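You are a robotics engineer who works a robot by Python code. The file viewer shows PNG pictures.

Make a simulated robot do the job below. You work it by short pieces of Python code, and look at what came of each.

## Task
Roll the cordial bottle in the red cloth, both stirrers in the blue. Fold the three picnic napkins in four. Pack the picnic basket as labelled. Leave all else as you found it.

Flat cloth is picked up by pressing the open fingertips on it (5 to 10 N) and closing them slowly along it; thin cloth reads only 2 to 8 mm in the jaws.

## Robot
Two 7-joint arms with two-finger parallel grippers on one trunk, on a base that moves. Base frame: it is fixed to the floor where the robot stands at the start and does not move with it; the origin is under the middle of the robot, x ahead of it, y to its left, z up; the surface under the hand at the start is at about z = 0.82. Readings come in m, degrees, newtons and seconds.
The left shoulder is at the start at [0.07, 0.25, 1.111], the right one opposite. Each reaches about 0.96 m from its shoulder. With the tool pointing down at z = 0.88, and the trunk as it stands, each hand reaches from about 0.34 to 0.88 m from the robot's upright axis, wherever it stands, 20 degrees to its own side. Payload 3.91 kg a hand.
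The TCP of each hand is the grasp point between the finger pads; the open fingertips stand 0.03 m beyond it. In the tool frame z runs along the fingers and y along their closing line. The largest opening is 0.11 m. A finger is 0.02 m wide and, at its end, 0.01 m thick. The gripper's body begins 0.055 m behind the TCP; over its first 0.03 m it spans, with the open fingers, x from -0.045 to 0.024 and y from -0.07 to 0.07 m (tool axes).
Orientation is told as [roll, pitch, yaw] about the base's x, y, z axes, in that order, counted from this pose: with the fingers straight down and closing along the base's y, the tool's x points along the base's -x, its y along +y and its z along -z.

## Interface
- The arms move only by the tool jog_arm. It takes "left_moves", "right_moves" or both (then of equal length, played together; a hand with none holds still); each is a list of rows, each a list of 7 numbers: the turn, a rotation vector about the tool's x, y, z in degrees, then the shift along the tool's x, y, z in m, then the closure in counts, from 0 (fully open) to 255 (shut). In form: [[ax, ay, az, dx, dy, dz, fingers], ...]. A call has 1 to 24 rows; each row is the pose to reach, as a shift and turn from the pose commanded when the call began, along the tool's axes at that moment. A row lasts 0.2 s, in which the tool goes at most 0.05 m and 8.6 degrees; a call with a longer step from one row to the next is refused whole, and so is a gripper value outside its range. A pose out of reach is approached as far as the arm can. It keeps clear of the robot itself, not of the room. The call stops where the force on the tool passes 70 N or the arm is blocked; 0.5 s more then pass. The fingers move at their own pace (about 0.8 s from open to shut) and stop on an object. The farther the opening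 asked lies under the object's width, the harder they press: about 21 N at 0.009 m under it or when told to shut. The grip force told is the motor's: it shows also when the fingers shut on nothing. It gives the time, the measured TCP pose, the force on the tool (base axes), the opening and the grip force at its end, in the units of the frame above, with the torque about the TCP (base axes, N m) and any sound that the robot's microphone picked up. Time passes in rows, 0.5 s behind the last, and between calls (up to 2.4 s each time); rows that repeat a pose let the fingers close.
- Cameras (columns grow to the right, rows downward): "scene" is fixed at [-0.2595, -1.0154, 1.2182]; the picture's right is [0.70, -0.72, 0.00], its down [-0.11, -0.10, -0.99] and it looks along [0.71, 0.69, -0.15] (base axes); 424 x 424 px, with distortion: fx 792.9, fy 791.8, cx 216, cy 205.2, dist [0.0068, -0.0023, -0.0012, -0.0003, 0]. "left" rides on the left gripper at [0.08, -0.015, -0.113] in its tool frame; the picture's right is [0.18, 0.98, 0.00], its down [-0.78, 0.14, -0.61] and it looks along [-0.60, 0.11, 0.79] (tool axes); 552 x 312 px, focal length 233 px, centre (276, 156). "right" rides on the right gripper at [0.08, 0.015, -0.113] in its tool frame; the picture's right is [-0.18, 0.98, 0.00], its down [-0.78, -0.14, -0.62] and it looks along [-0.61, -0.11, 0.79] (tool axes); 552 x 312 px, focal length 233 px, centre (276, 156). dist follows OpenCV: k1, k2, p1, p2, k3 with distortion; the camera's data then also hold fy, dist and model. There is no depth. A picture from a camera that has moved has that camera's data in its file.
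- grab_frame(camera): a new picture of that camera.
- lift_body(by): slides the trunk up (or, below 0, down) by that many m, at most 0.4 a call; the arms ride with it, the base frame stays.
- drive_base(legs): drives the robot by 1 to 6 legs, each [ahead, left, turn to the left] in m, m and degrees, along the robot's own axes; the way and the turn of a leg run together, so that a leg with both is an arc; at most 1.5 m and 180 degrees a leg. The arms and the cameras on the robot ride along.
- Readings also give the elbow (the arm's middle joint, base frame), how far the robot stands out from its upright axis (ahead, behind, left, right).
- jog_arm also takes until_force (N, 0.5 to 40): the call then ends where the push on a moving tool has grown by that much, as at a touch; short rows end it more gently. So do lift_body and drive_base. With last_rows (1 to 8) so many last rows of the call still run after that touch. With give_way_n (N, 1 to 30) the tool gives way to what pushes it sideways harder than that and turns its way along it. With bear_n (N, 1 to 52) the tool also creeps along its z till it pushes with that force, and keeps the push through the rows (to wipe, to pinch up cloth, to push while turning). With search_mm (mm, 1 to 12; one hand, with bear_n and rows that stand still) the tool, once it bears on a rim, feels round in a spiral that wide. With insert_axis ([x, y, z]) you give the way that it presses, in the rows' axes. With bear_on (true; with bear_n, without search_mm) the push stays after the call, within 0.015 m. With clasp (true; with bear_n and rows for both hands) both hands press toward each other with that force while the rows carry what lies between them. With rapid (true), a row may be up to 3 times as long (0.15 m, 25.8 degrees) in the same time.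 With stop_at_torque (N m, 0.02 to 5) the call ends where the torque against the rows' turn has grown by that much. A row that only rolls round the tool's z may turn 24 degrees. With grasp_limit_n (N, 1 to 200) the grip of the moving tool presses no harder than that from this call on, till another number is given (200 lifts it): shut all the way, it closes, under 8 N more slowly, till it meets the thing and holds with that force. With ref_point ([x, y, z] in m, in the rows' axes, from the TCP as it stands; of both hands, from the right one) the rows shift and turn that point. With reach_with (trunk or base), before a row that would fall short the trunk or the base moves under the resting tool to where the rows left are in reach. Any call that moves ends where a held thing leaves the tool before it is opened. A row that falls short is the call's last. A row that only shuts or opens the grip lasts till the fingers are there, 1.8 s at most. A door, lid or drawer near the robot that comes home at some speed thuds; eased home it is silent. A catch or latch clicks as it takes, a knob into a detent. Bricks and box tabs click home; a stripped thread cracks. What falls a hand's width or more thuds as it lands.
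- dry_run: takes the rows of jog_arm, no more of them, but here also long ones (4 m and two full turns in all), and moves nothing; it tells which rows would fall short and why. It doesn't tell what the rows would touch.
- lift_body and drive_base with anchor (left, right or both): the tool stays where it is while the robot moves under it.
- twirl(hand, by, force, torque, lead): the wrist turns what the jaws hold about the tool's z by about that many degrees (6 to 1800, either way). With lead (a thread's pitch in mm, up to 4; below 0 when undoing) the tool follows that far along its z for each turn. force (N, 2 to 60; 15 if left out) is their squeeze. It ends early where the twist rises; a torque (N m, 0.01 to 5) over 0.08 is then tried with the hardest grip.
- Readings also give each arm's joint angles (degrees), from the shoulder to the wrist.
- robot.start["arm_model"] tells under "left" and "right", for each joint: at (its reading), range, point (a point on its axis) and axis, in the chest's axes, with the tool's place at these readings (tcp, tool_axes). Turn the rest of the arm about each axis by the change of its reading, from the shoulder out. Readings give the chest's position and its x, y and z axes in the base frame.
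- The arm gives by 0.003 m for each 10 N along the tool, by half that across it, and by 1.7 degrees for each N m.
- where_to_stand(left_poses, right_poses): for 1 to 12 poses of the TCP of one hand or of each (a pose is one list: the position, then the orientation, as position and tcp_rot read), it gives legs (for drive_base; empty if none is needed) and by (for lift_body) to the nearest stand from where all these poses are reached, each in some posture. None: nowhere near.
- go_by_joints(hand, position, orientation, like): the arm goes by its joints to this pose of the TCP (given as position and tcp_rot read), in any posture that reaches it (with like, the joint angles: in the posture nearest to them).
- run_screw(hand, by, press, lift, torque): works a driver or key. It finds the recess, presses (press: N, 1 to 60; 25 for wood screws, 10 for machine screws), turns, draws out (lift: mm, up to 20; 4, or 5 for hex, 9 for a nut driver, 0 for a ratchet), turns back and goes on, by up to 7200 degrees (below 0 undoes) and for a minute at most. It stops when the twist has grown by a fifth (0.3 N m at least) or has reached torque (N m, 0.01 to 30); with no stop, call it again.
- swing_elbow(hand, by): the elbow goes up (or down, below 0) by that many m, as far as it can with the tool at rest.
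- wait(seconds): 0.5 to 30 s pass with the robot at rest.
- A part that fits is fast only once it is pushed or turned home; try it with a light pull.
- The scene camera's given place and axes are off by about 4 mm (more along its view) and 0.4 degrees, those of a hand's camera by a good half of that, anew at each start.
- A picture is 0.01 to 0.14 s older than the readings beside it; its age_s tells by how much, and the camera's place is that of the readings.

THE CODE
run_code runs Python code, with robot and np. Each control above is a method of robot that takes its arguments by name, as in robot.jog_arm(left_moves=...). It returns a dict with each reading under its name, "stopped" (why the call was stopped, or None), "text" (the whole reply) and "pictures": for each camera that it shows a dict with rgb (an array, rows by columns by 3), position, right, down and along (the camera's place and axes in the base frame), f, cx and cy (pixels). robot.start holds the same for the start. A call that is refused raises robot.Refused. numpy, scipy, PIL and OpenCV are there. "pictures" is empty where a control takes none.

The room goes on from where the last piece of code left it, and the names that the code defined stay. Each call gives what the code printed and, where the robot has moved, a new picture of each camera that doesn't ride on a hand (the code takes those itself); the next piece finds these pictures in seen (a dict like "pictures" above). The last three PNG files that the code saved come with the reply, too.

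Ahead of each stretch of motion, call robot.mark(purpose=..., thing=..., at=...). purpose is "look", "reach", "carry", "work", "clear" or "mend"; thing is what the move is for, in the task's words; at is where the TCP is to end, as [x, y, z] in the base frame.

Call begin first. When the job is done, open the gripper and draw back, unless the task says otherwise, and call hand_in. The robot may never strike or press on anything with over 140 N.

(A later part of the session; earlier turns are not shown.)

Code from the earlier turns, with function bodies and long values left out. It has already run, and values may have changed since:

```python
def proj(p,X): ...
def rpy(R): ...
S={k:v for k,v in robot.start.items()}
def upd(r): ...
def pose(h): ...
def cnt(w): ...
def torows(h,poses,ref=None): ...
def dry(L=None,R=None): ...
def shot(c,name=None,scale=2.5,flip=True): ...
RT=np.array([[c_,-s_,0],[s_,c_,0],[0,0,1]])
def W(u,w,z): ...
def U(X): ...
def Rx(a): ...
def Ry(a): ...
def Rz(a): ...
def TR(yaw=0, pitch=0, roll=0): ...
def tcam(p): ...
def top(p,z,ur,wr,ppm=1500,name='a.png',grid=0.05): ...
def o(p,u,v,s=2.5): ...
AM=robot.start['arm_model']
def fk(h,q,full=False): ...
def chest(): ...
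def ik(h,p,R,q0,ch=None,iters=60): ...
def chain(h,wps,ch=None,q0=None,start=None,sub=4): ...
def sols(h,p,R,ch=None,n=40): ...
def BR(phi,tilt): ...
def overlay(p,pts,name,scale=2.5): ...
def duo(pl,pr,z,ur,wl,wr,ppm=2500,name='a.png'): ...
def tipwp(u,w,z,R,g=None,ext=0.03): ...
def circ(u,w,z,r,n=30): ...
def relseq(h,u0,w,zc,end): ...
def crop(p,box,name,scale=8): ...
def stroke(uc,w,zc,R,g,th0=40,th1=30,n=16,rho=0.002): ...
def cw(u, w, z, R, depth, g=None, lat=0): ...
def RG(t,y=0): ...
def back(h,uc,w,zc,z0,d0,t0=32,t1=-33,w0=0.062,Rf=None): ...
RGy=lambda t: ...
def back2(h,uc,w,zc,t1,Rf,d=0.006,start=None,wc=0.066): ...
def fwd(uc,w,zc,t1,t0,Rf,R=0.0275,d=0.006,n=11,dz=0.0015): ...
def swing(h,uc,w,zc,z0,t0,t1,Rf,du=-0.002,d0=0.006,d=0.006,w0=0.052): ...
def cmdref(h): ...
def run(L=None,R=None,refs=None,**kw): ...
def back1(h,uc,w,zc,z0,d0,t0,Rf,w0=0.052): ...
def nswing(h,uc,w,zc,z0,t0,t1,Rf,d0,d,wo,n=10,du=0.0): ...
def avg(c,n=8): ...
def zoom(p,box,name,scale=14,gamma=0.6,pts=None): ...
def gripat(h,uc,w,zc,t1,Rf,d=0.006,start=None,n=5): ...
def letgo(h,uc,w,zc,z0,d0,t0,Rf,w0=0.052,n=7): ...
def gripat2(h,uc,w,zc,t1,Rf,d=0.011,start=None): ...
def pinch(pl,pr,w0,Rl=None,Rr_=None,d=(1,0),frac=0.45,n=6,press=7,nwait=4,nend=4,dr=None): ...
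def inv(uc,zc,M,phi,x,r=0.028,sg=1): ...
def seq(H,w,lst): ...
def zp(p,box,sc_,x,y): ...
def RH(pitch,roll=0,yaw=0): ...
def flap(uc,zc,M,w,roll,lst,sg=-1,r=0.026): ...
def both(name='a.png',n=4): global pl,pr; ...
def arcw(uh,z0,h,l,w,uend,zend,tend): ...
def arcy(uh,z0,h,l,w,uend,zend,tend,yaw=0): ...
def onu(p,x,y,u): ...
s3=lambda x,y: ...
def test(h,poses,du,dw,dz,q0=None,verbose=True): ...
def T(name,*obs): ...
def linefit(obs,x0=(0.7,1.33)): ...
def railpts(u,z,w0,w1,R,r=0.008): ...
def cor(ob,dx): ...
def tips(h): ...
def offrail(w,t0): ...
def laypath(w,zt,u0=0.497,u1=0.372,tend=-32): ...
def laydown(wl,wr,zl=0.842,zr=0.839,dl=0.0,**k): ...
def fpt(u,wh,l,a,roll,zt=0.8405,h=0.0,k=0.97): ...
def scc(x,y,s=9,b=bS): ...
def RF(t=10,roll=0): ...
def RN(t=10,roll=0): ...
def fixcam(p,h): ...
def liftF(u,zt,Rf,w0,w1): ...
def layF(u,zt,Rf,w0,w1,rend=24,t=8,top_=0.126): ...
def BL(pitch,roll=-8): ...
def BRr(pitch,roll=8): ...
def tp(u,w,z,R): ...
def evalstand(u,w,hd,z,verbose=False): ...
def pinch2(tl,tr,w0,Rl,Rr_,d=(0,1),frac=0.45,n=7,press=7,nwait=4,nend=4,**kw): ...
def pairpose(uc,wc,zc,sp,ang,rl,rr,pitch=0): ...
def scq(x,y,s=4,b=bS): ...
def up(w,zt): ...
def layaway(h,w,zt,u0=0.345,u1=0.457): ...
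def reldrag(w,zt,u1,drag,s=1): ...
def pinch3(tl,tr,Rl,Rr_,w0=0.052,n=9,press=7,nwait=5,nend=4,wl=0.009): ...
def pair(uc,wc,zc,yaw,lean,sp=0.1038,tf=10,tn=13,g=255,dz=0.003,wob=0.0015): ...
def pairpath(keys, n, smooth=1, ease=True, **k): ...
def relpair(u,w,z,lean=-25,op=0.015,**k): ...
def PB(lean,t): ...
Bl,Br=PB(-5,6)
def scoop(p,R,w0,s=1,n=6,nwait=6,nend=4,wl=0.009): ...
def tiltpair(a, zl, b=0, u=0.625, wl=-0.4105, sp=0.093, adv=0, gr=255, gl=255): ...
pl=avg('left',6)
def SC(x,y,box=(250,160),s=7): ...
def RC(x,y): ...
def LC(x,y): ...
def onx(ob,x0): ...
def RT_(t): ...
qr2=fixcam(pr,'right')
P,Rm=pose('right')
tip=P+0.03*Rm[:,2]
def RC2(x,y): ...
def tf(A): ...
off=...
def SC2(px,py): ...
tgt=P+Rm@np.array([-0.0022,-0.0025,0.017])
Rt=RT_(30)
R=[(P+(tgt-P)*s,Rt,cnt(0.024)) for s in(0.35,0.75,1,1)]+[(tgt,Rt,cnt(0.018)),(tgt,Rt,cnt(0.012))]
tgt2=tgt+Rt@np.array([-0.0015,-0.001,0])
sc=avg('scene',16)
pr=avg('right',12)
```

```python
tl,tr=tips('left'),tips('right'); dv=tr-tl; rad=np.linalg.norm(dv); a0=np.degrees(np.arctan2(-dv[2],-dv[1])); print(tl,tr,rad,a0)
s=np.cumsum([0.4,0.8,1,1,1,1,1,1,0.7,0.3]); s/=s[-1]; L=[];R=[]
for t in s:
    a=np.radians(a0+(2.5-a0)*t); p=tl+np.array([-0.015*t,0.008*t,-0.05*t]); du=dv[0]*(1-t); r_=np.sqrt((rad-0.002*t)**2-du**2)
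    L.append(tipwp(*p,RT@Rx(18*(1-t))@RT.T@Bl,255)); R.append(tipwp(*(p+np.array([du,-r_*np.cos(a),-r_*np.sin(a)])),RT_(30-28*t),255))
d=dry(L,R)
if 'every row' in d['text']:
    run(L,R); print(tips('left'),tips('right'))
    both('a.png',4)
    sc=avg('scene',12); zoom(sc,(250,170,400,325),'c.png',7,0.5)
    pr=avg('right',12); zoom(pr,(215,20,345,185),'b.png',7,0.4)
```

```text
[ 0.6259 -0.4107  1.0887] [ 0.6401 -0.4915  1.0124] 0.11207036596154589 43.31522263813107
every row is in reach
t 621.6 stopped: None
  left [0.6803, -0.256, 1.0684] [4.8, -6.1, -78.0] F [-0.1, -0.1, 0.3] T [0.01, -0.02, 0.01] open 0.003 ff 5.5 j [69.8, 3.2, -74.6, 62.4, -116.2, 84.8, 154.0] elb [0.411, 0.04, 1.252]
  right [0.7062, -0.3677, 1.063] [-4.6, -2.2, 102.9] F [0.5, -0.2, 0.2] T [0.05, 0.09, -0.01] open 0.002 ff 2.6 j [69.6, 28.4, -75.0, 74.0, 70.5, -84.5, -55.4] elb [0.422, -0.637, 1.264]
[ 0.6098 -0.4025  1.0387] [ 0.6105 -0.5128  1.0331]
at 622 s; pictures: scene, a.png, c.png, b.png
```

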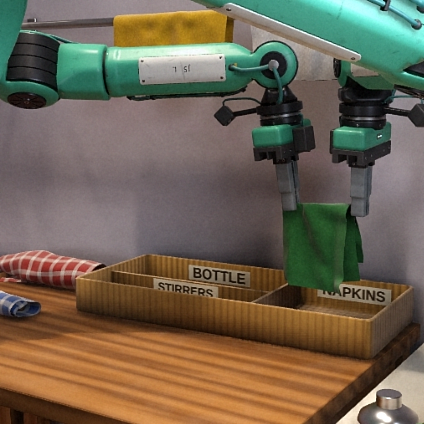

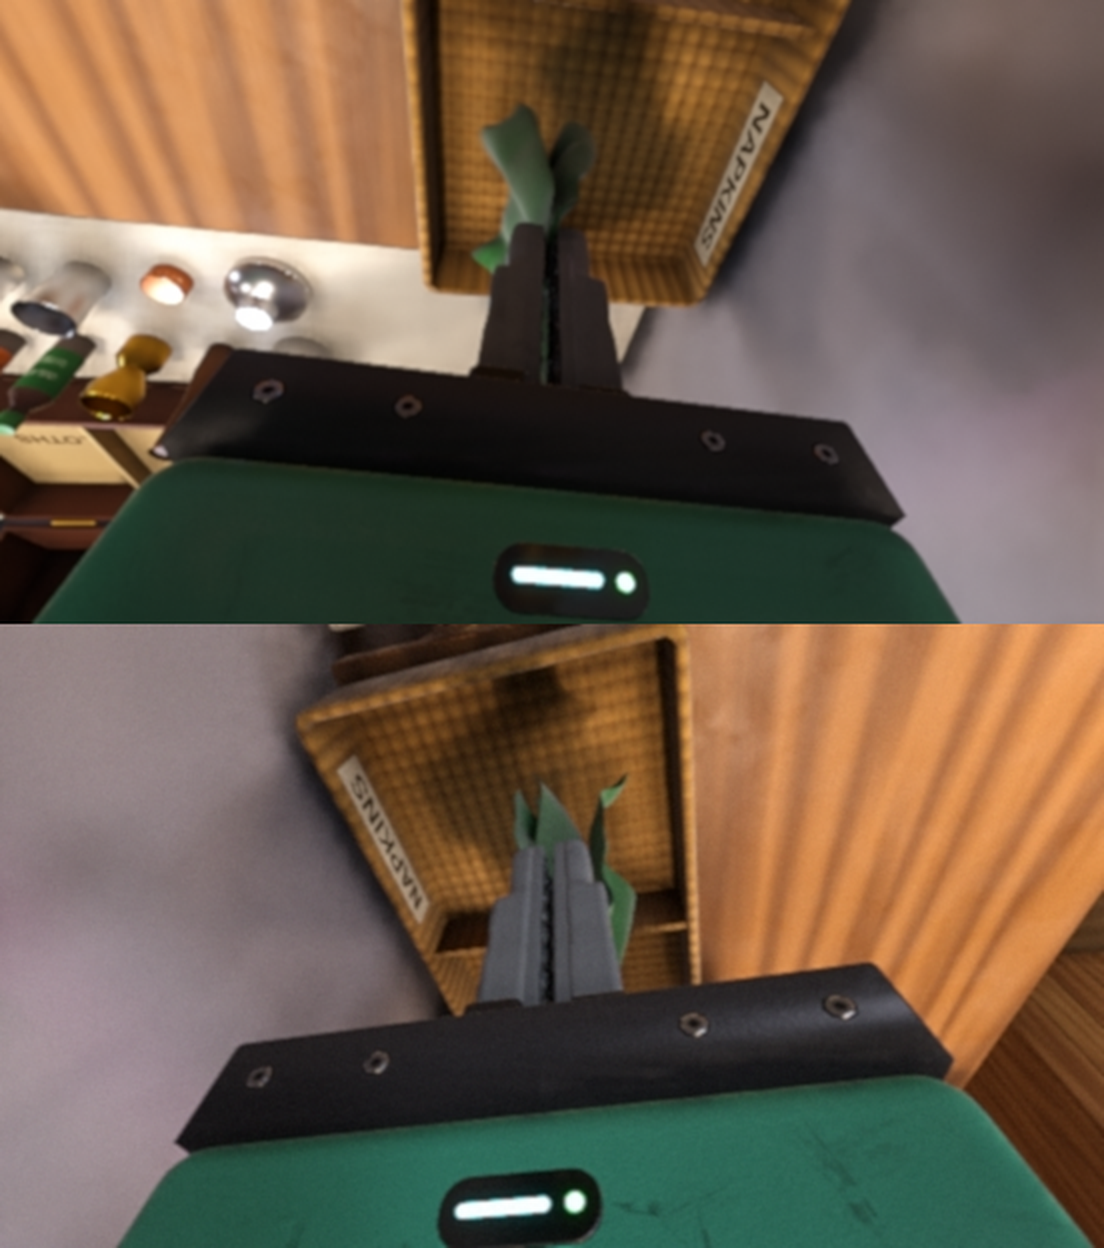

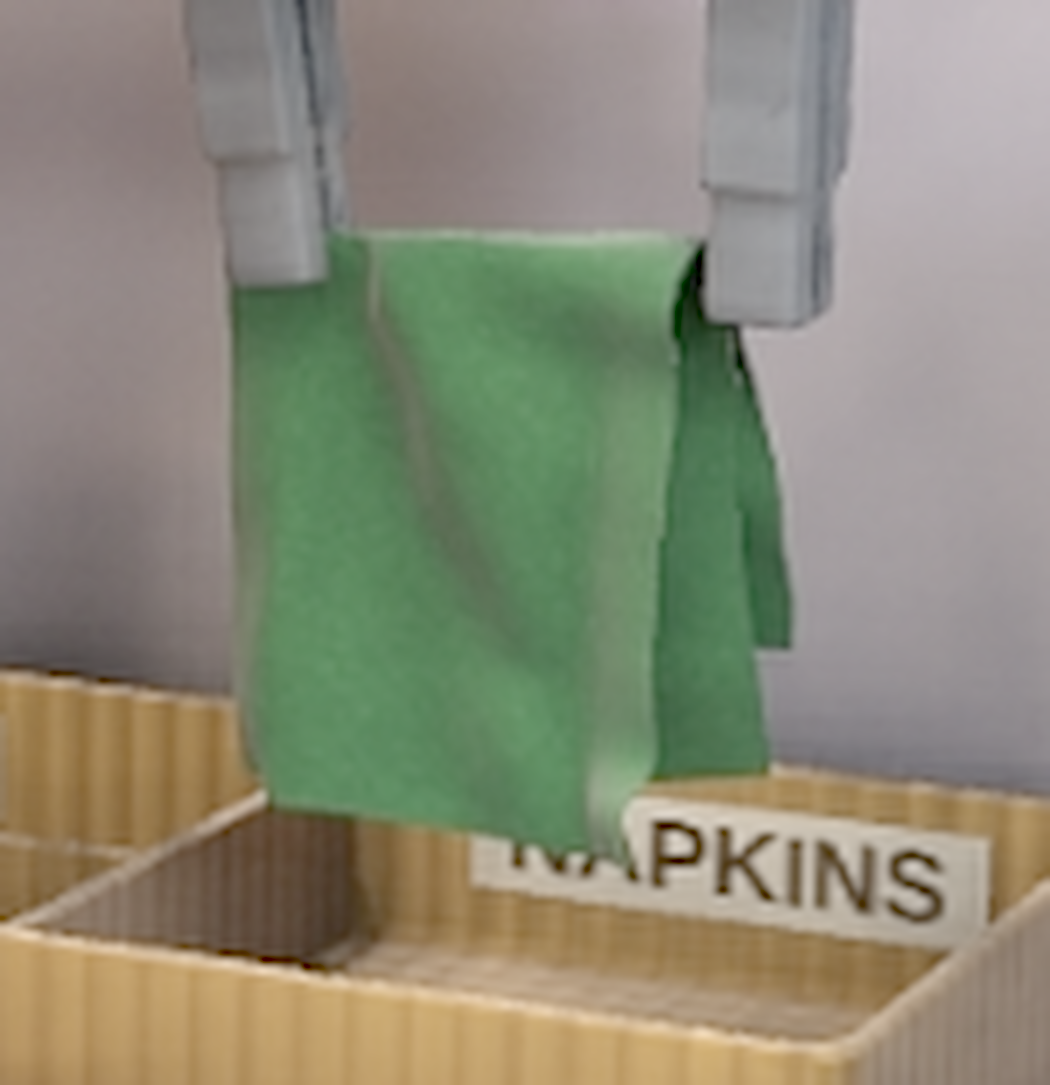

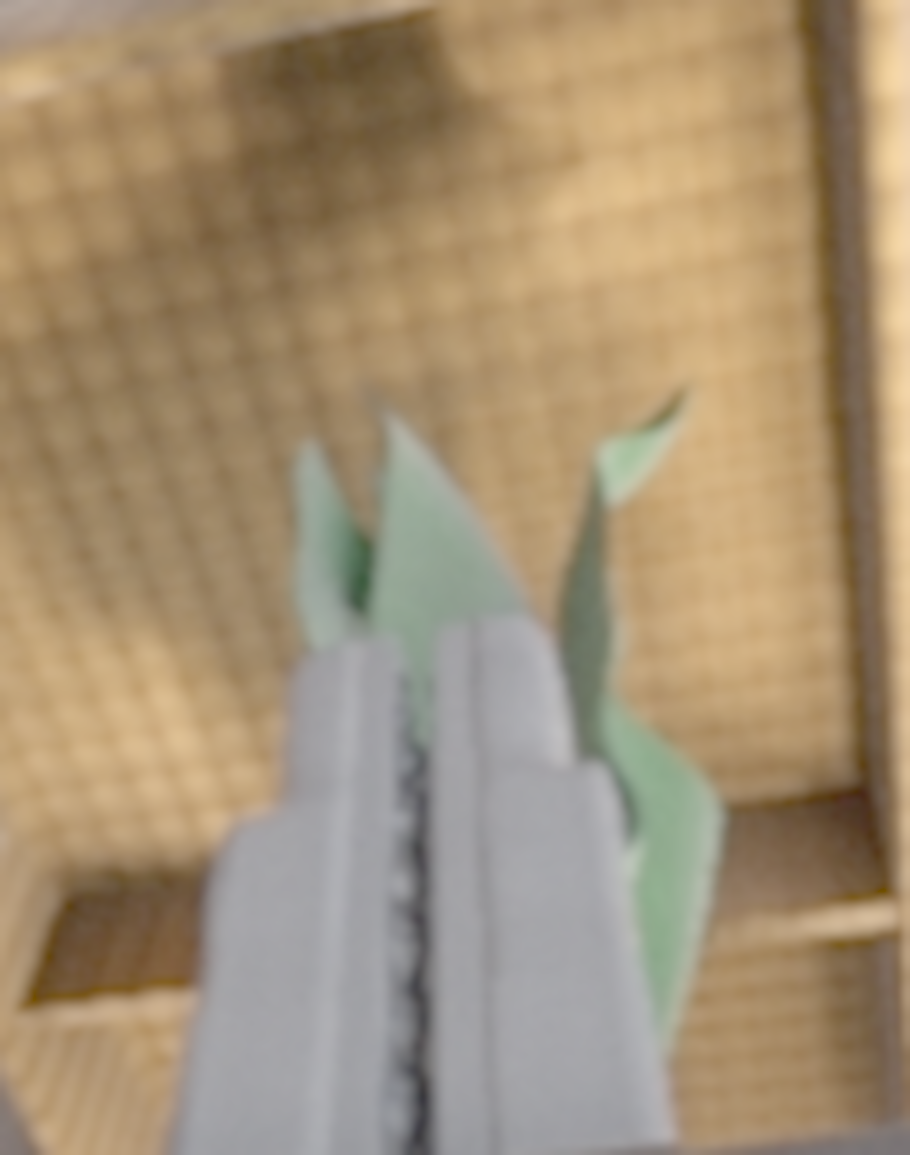

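```python
qr=fixcam(pr,'right'); ql=fixcam(pl,'left')
def SC(x,y,box=(250,170),s=7): return (sc,box[0]+x/s-0.5-2.2,box[1]+y/s-0.5-1.1)
def RC(x,y): return zp(qr,(215,20),7,x,y)
T('outer near',SC(630,862),RC(688,392)); T('inner a',SC(768,772),RC(390,412)); T('inner b',SC(768,772),RC(367,385)); T('outer far',SC(792,648),RC(308,438))
T('F1 near',SC(268,803),(ql,261,53))
sc=avg('scene',24); zoom(sc,(325,195,375,300),'c.png',12,0.4)
pl=avg('left',16); zoom(pl,(225,40,315,150),'b.png',10,0.4)
```

```text
outer near [ 0.5828 -0.4949  0.9173] [0.0001 0.0001]
inner a [ 0.6283 -0.5054  0.9292] [0.002 0.002]
inner b [ 0.6306 -0.507   0.928 ] [0.0005 0.0005]
outer far [ 0.6352 -0.5104  0.9547] [0.001 0.001]
F1 near [ 0.6038 -0.4026  0.9141] [0.0025 0.0025]
at 622 s; pictures: c.png, b.png
```

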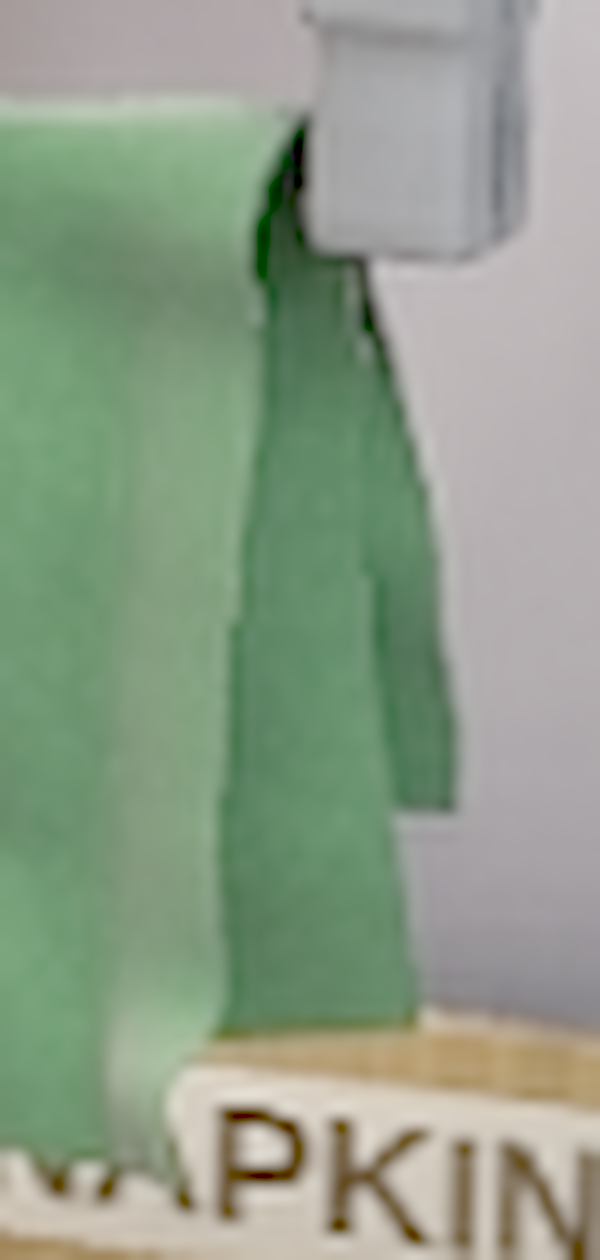

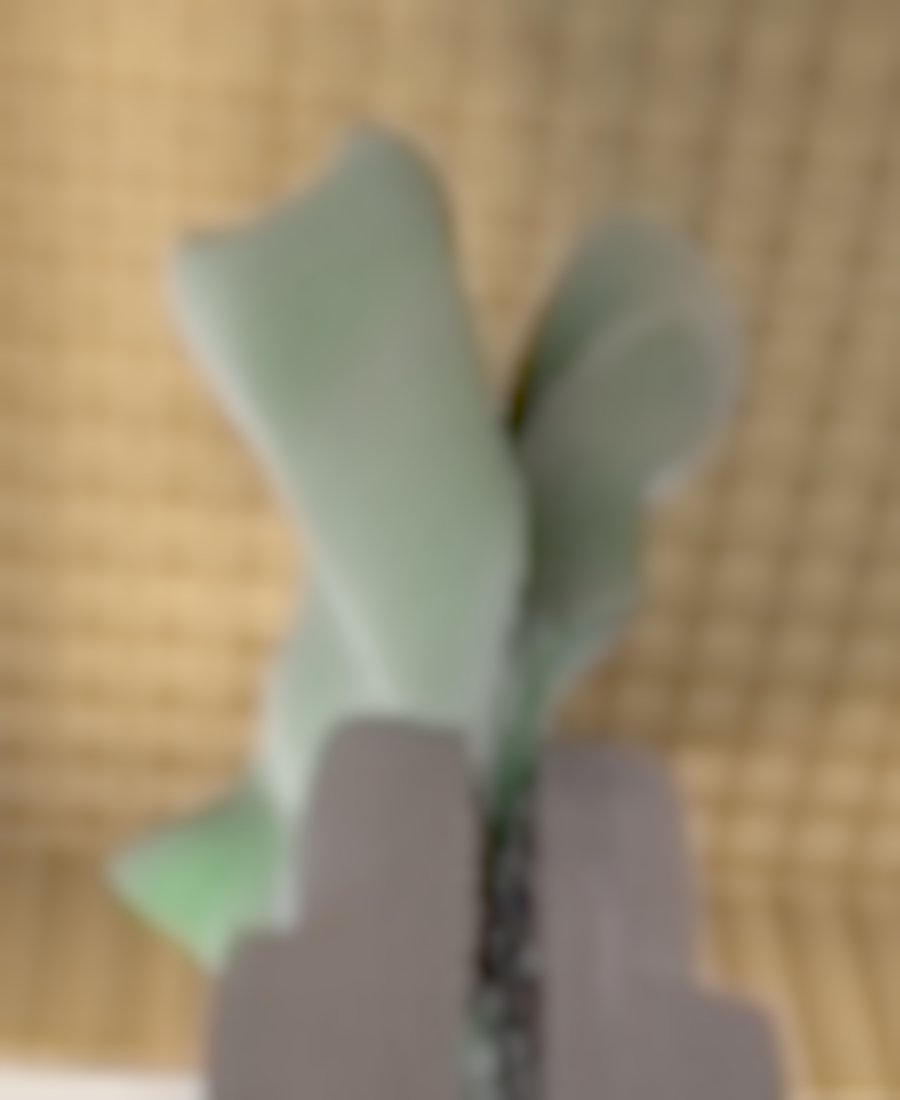

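```python
T('front right',(ql,213,144),(qr,341.5,2)); T('back right',(ql,352.5,150.5),(qr,148.5,46))
duo(ql,qr,0.897,(0.50,0.82),(-0.58,-0.33),(-0.58,-0.33),2600,'a.png')
Bl2=Bl; Br2=RT_(2)
def cpair(u,z,lean,g=255,wl=-0.402,sp=0.1095,dz=0.0055,Rl_=None,Rr__=None):
    Q=RT@Ry(lean+5)@RT.T
    return tipwp(u,wl,z+dz,Q@(Bl2 if Rl_ is None else Rl_),g),tipwp(u,wl-sp,z,Q@(Br2 if Rr__ is None else Rr__),g)
def cpath(keys,n,smooth=1,**k):
    K=np.array(keys,float); d=np.diff(K,axis=0); seg=np.maximum(np.linalg.norm(d[:,:2],axis=1)/0.04,abs(d[:,2])/7); ts=np.r_[0,np.cumsum(seg)]
    wt=np.ones(n); wt[0]=0.55;wt[-1]=0.3;wt[-2]=0.7; s=np.cumsum(wt)/wt.sum()*ts[-1]
    X=np.array([[np.interp(t,ts,K[:,j]) for j in range(3)] for t in s])
    for _ in range(smooth):
        Y=np.vstack([K[0],X]); X[:-1]=0.25*Y[:-2]+0.5*Y[1:-1]+0.25*Y[2:]
    P=[cpair(*x,**k) for x in X]; return [p[0] for p in P],[p[1] for p in P]
L,R=cpath([(0.61,1.033,-5),(0.53,1.033,0),(0.50,1.015,2),(0.50,0.98,3),(0.53,0.965,5),(0.60,0.935,8),(0.655,0.895,6),(0.685,0.865,0),(0.69,0.857,-2)],24)
d=dry(L,R)
```

```text
front right [ 0.5511 -0.5559  0.9003] [0.0014 0.0014]
back right [ 0.7751 -0.5477  0.8927] [0.0059 0.0059]
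left hand would fall short: row 19, 20, 21, 22, 23, 24 (row 19: the arm is stretched; short by 0.012 m and 0.0 degrees; the last pose is in reach with the trunk moved by -0.15 m; with reach_with the robot looks for a place from which the rows are in reach)
right hand would fall short: row 22, 23, 24 (row 22: the arm is stretched; short by 0.016 m and 2.0 degrees; the last pose is in reach with the trunk moved by -0.05 m; with reach_with the robot looks for a place from which the rows are in reach)
at 622 s; pictures: scene, a.png
```

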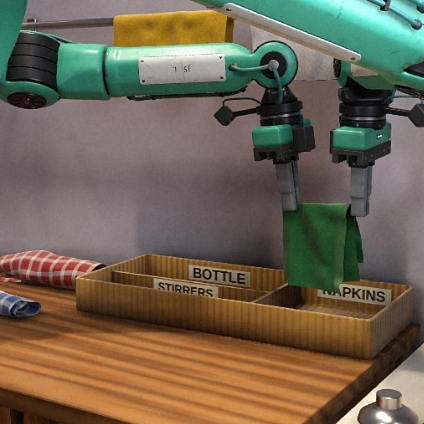

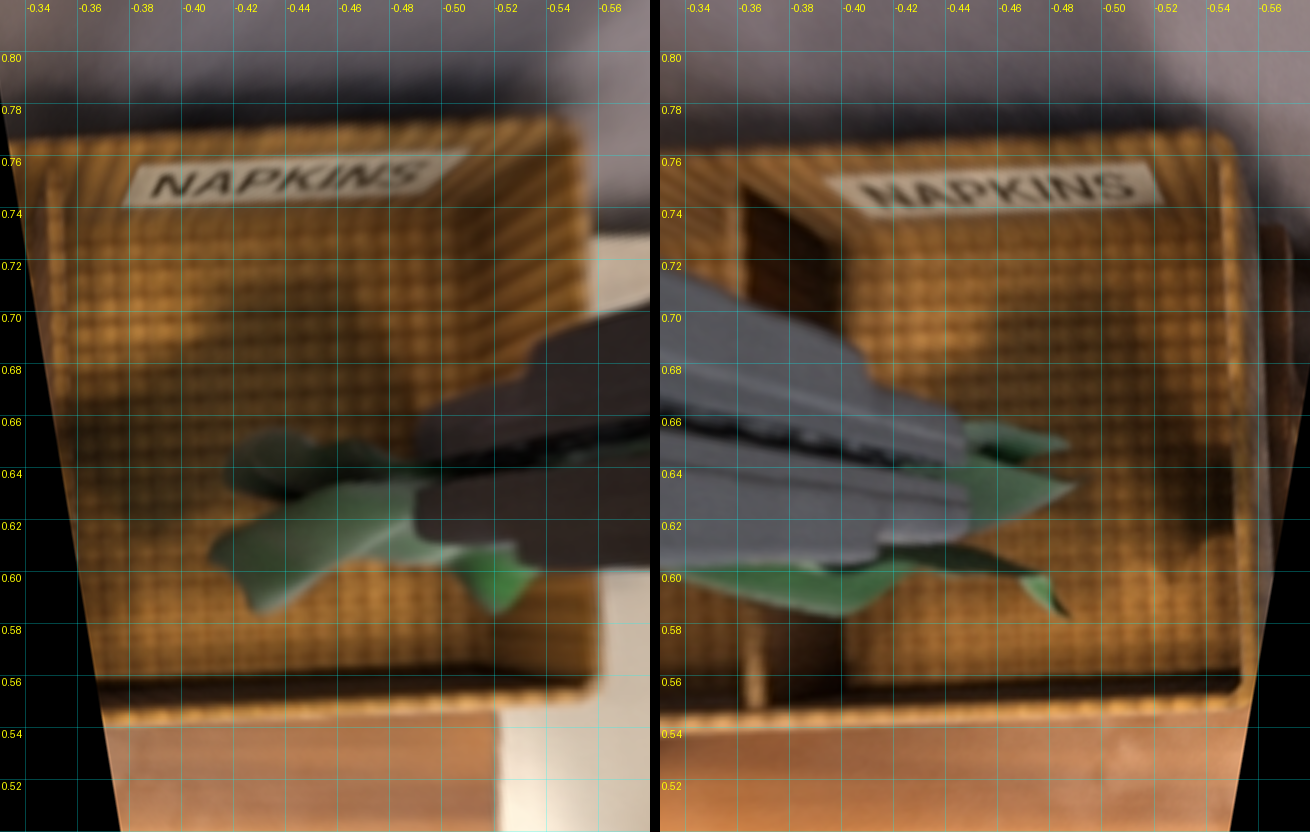

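```python
cp0,cR0=chest()
for dz in(0,-0.05,-0.08,-0.11):
    out=[]
    for (u,z,lean) in[(0.50,0.965,0),(0.655,0.895,0),(0.69,0.857,-6),(0.715,0.857,-8),(0.715,0.857,-14)]:
        for h,P_ in zip(('left','right'),cpair(u,z,lean)):
            q,e,a,el=ik(h,P_[0],P_[1],S[h+'_joint angles'],(cp0+np.array([0,0,dz]),cR0)); out.append('%s %.0f j4=%.0f j7=%.0f ez=%.2f'%(h[0],e*1000+a,q[3],q[6],el[2]))
    print(dz,out)
print(np.array(AM['left']['range']).tolist())
```

```text
0 ['l 0 j4=77 j7=162 ez=1.16', 'r 0 j4=90 j7=-46 ez=1.25', 'l 0 j4=6 j7=123 ez=1.25', 'r 0 j4=37 j7=-74 ez=1.22', 'l 29 j4=2 j7=121 ez=1.23', 'r 0 j4=16 j7=-85 ez=1.21', 'l 45 j4=2 j7=121 ez=1.23', 'r 16 j4=2 j7=-93 ez=1.23', 'l 28 j4=2 j7=124 ez=1.23', 'r 0 j4=19 j7=-83 ez=1.21']
-0.05 ['l 0 j4=80 j7=165 ez=1.14', 'r 0 j4=94 j7=-44 ez=1.23', 'l 0 j4=29 j7=136 ez=1.21', 'r 0 j4=46 j7=-69 ez=1.19', 'l 8 j4=2 j7=121 ez=1.21', 'r 0 j4=33 j7=-76 ez=1.18', 'l 24 j4=2 j7=121 ez=1.20', 'r 0 j4=19 j7=-83 ez=1.19', 'l 9 j4=2 j7=123 ez=1.20', 'r 0 j4=35 j7=-74 ez=1.17']
-0.08 ['l 0 j4=82 j7=166 ez=1.13', 'r 0 j4=95 j7=-43 ez=1.22', 'l 0 j4=34 j7=138 ez=1.19', 'r 0 j4=49 j7=-68 ez=1.18', 'l 0 j4=15 j7=129 ez=1.18', 'r 0 j4=39 j7=-73 ez=1.16', 'l 14 j4=2 j7=121 ez=1.19', 'r 0 j4=28 j7=-78 ez=1.16', 'l 0 j4=19 j7=133 ez=1.18', 'r 0 j4=40 j7=-72 ez=1.15']
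-0.11 ['l 0 j4=83 j7=168 ez=1.12', 'r 0 j4=96 j7=-43 ez=1.22', 'l 0 j4=38 j7=141 ez=1.17', 'r 0 j4=52 j7=-66 ez=1.17', 'l 0 j4=25 j7=134 ez=1.16', 'r 0 j4=43 j7=-71 ez=1.14', 'l 5 j4=2 j7=121 ez=1.18', 'r 0 j4=34 j7=-75 ez=1.15', 'l 0 j4=28 j7=137 ez=1.16', 'r 0 j4=45 j7=-69 ez=1.13']
[[-66.0, 170.0], [-23.0, 147.0], [-147.0, 147.0], [2.0, 144.0], [-164.0, 164.0], [-115.0, 115.0], [-172.0, 172.0]]
at 622 s; pictures: none, as the robot has not moved
```

```python
L,R=cpath([(0.61,1.033,-5),(0.55,1.06,-2),(0.508,1.085,0)],6)
d=dry(L,R)
if 'every row' in d['text']:
    robot.mark(purpose='carry',thing='green napkin',at=list(map(float,W(0.69,-0.511,0.887))))
    run(L,R,quiet=True)
    r=upd(robot.lift_body(by=-0.11)); print(tips('left'),tips('right'),r['chest position'],r['stopped'])
    t0=tips('right')
    L,R=cpath([(t0[0],t0[2],0),(0.523,0.958,2),(0.55,0.94,4),(0.60,0.925,4),(0.645,0.907,0),(0.678,0.875,-5),(0.688,0.858,-7)],16)
    d=dry(L,R)
    if 'every row' in d['text']:
        run(L,R); print(tips('left'),tips('right'))
        both('a.png',6)
        duo(fixcam(pl,'left'),fixcam(pr,'right'),0.853,(0.54,0.77),(-0.57,-0.34),(-0.57,-0.34),3000,'b.png')
```

```text
every row is in reach
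[ 0.5076 -0.402   0.9816] [ 0.507  -0.5117  0.9761] [-0.0118, -0.245, 1.275] None
every row is in reach
t 629.7 stopped: None
  left [0.7561, -0.2392, 0.8917] [7.1, -5.9, -78.1] F [-0.2, 0.2, 0.8] T [0.01, -0.03, 0.01] open 0.0033 ff 6.1 j [70.0, -7.7, -75.0, 31.2, -116.4, 72.4, 136.5] elb [0.411, -0.036, 1.1441]
  right [0.7809, -0.3491, 0.8861] [-6.6, -1.6, 103.5] F [0.4, -0.2, 0.3] T [0.03, 0.08, -0.01] open 0.002 ff 2.7 j [69.3, 15.3, -76.8, 46.2, 69.4, -74.5, -69.0] elb [0.4429, -0.548, 1.1401]
[ 0.6887 -0.4027  0.8621] [ 0.6885 -0.5114  0.8563]
at 630 s; pictures: scene, a.png, b.png
```

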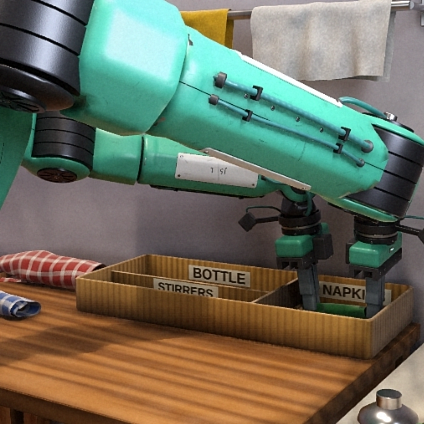

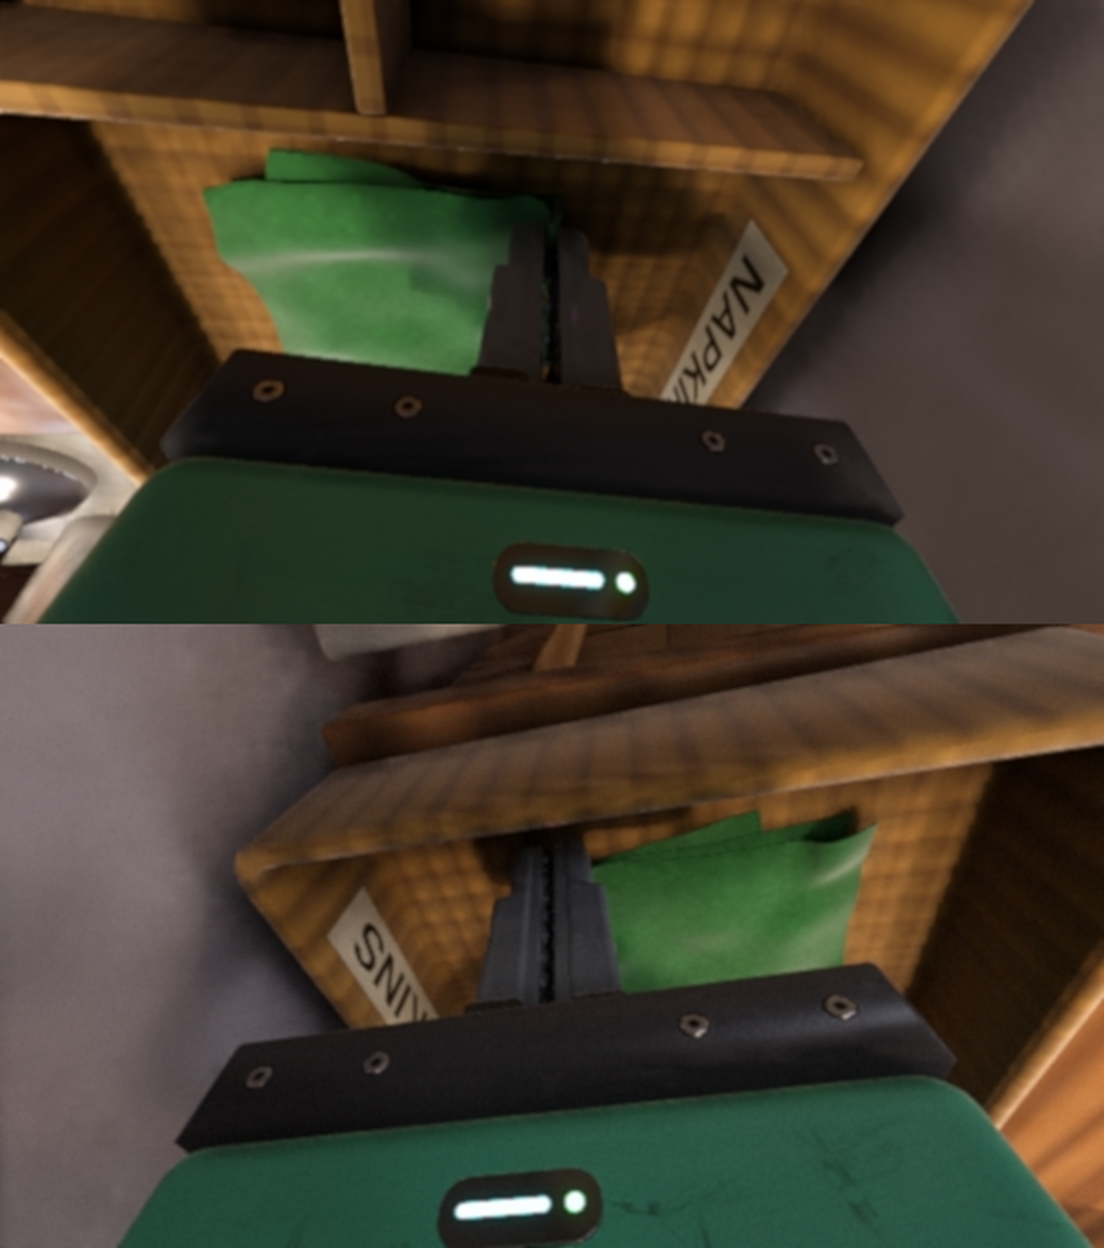

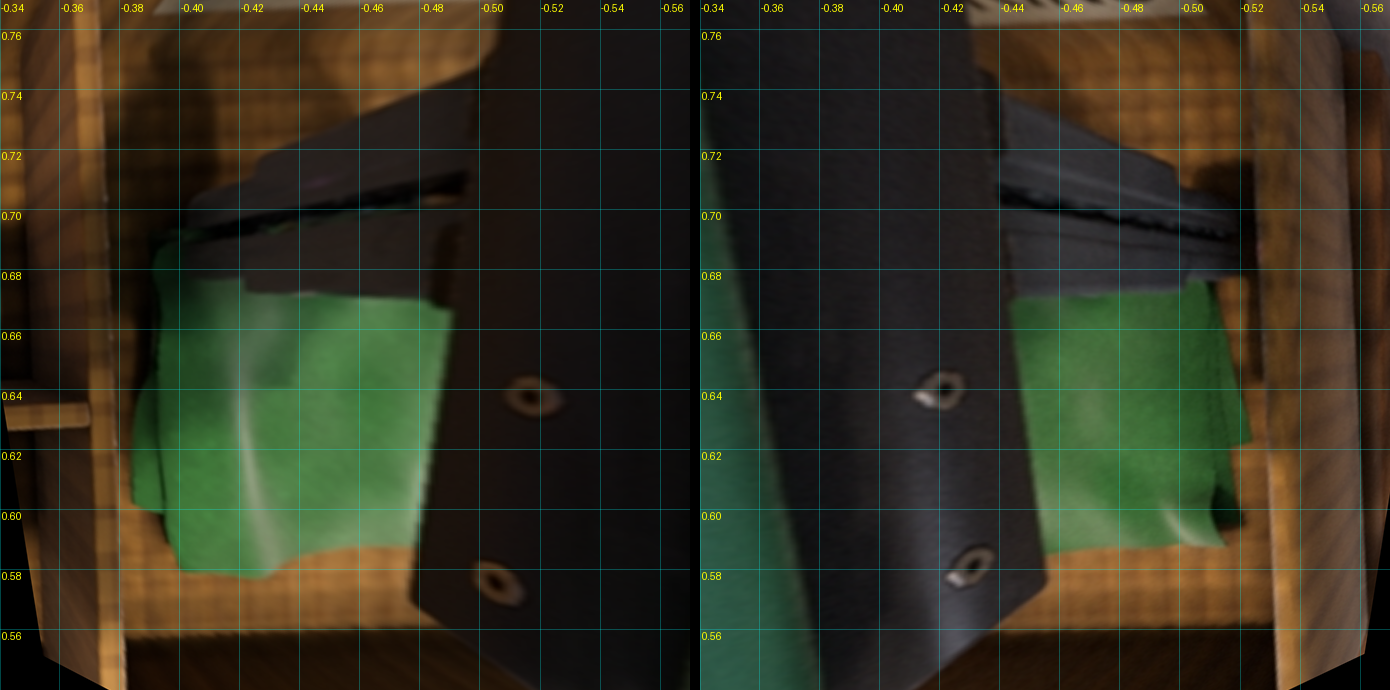

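```python
Q=[(0.6885,0.853,-7,255),(0.6885,0.8495,-7,255),(0.6885,0.8495,-7,255),(0.6885,0.8495,-8,255),(0.6935,0.850,-9,cnt(0.012)),(0.6965,0.8505,-10,cnt(0.018)),(0.700,0.851,-11,cnt(0.018)),(0.704,0.851,-12,cnt(0.018)),(0.708,0.8515,-13,cnt(0.018)),(0.711,0.8515,-13,cnt(0.018)),(0.711,0.8515,-13,cnt(0.018))]
P_=[cpair(u,z,l,g) for u,z,l,g in Q]; L=[p[0] for p in P_]; R=[p[1] for p in P_]
d=dry(L,R)
if 'every row' in d['text']:
    robot.mark(purpose='work',thing='green napkin',at=list(map(float,R[-1][0])))
    run(L,R,bear_n=2); print(tips('left'),tips('right'))
    both('a.png',6)
    duo(fixcam(pl,'left'),fixcam(pr,'right'),0.853,(0.54,0.77),(-0.57,-0.34),(-0.57,-0.34),3000,'b.png')
```

```text
every row is in reach
t 632.2 stopped: None
  left [0.775, -0.2346, 0.8859] [13.0, -6.0, -78.8] F [-0.1, -0.2, 0.3] T [0.04, 0.0, 0.0] open 0.0182 ff 0.1 j [69.9, -8.1, -76.7, 29.7, -119.3, 66.9, 136.8] elb [0.4101, -0.0391, 1.1433]
  right [0.8003, -0.344, 0.8773] [-13.1, -2.2, 103.3] F [0.2, -0.4, 1.0] T [0.04, 0.07, 0.0] open 0.0182 ff 0.1 j [68.1, 14.9, -76.0, 45.1, 66.5, -67.4, -68.8] elb [0.4409, -0.5462, 1.1329]
[ 0.7111 -0.4025  0.8568] [ 0.7119 -0.5103  0.8481]
at 632 s; pictures: scene, a.png, b.png
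```

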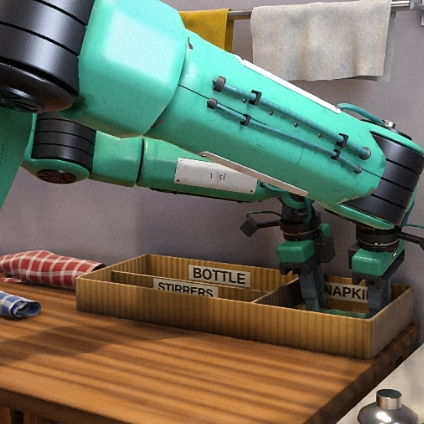

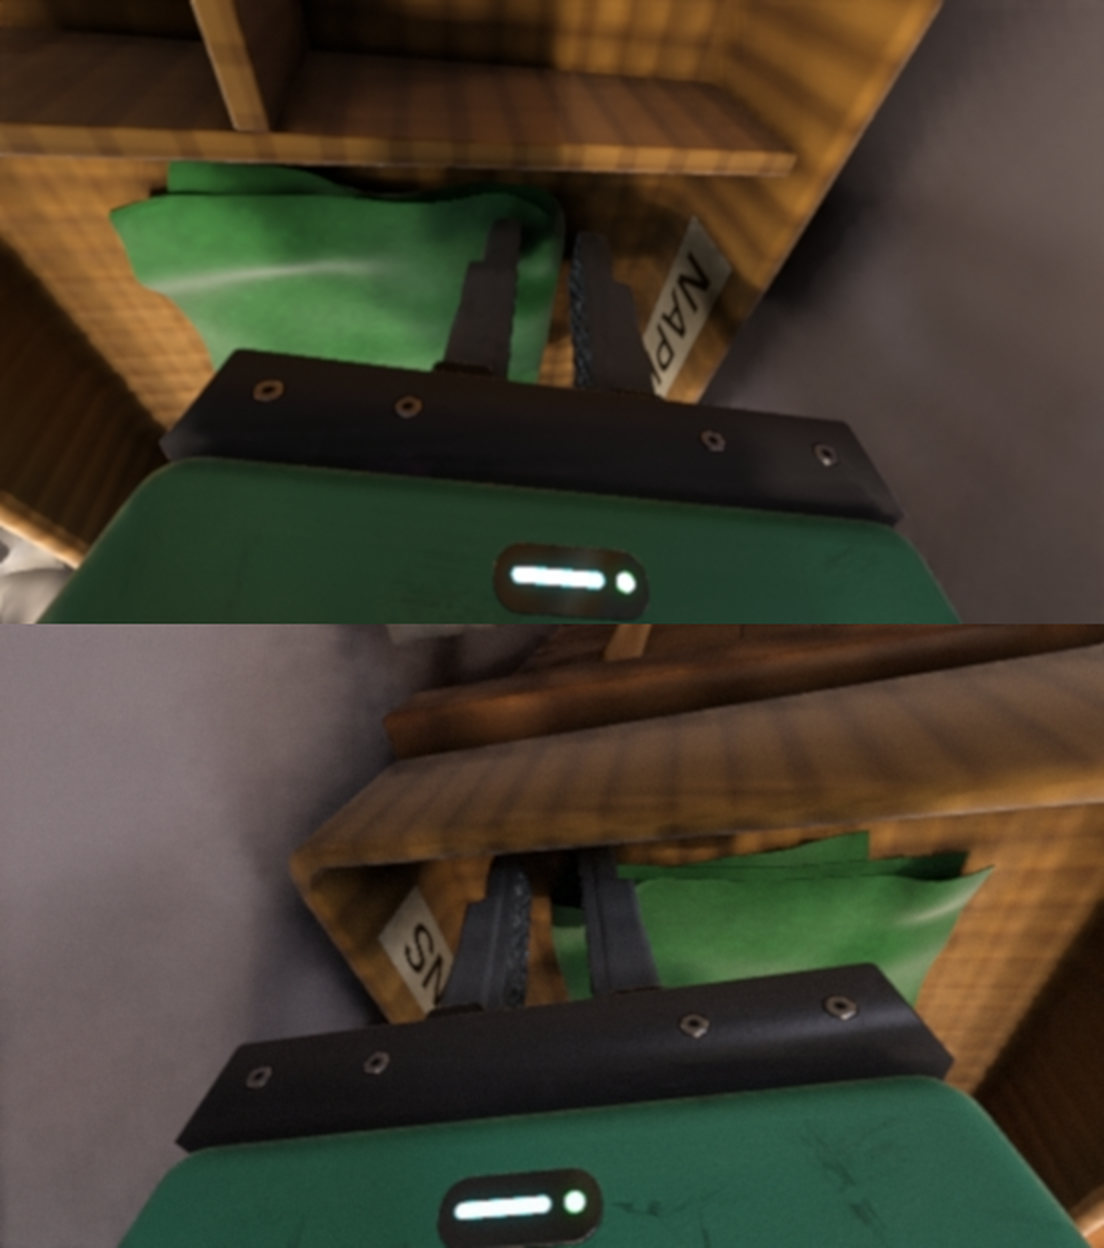

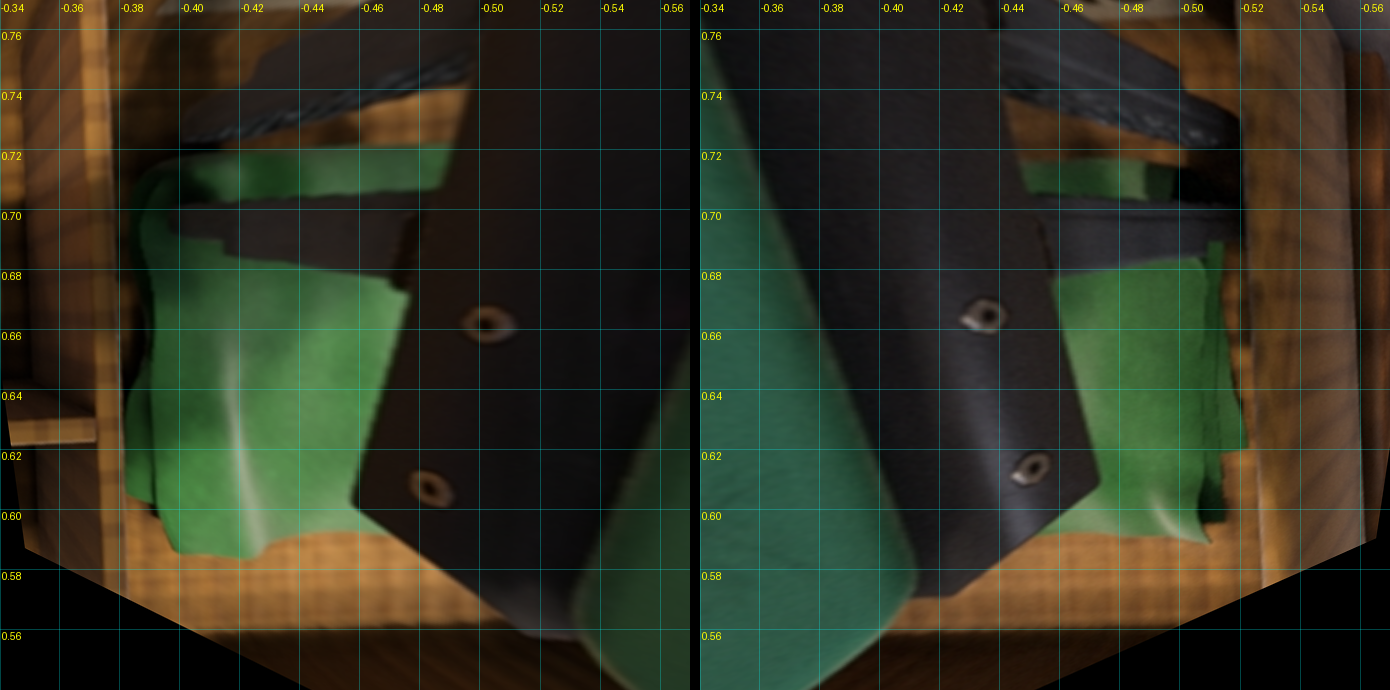

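```python
P_=[cpair(u,z,l,cnt(g)) for u,z,l,g in[(0.710,0.861,-13,0.02),(0.705,0.88,-13,0.022),(0.69,0.91,-13,0.025),(0.665,0.94,-12,0.028),(0.64,0.965,-11,0.03),(0.625,0.98,-10,0.03)]]
robot.mark(purpose='clear',thing='green napkin',at=list(map(float,P_[-1][1][0])))
run([p[0] for p in P_],[p[1] for p in P_],quiet=True)
both('a.png',6)
duo(fixcam(pl,'left'),fixcam(pr,'right'),0.853,(0.54,0.77),(-0.57,-0.34),(-0.57,-0.34),3000,'b.png')
sc=avg('scene',8); zoom(sc,(100,0,424,110),'c.png',5,0.8)
```

```text
at 634 s; pictures: scene, a.png, b.png, c.png
```

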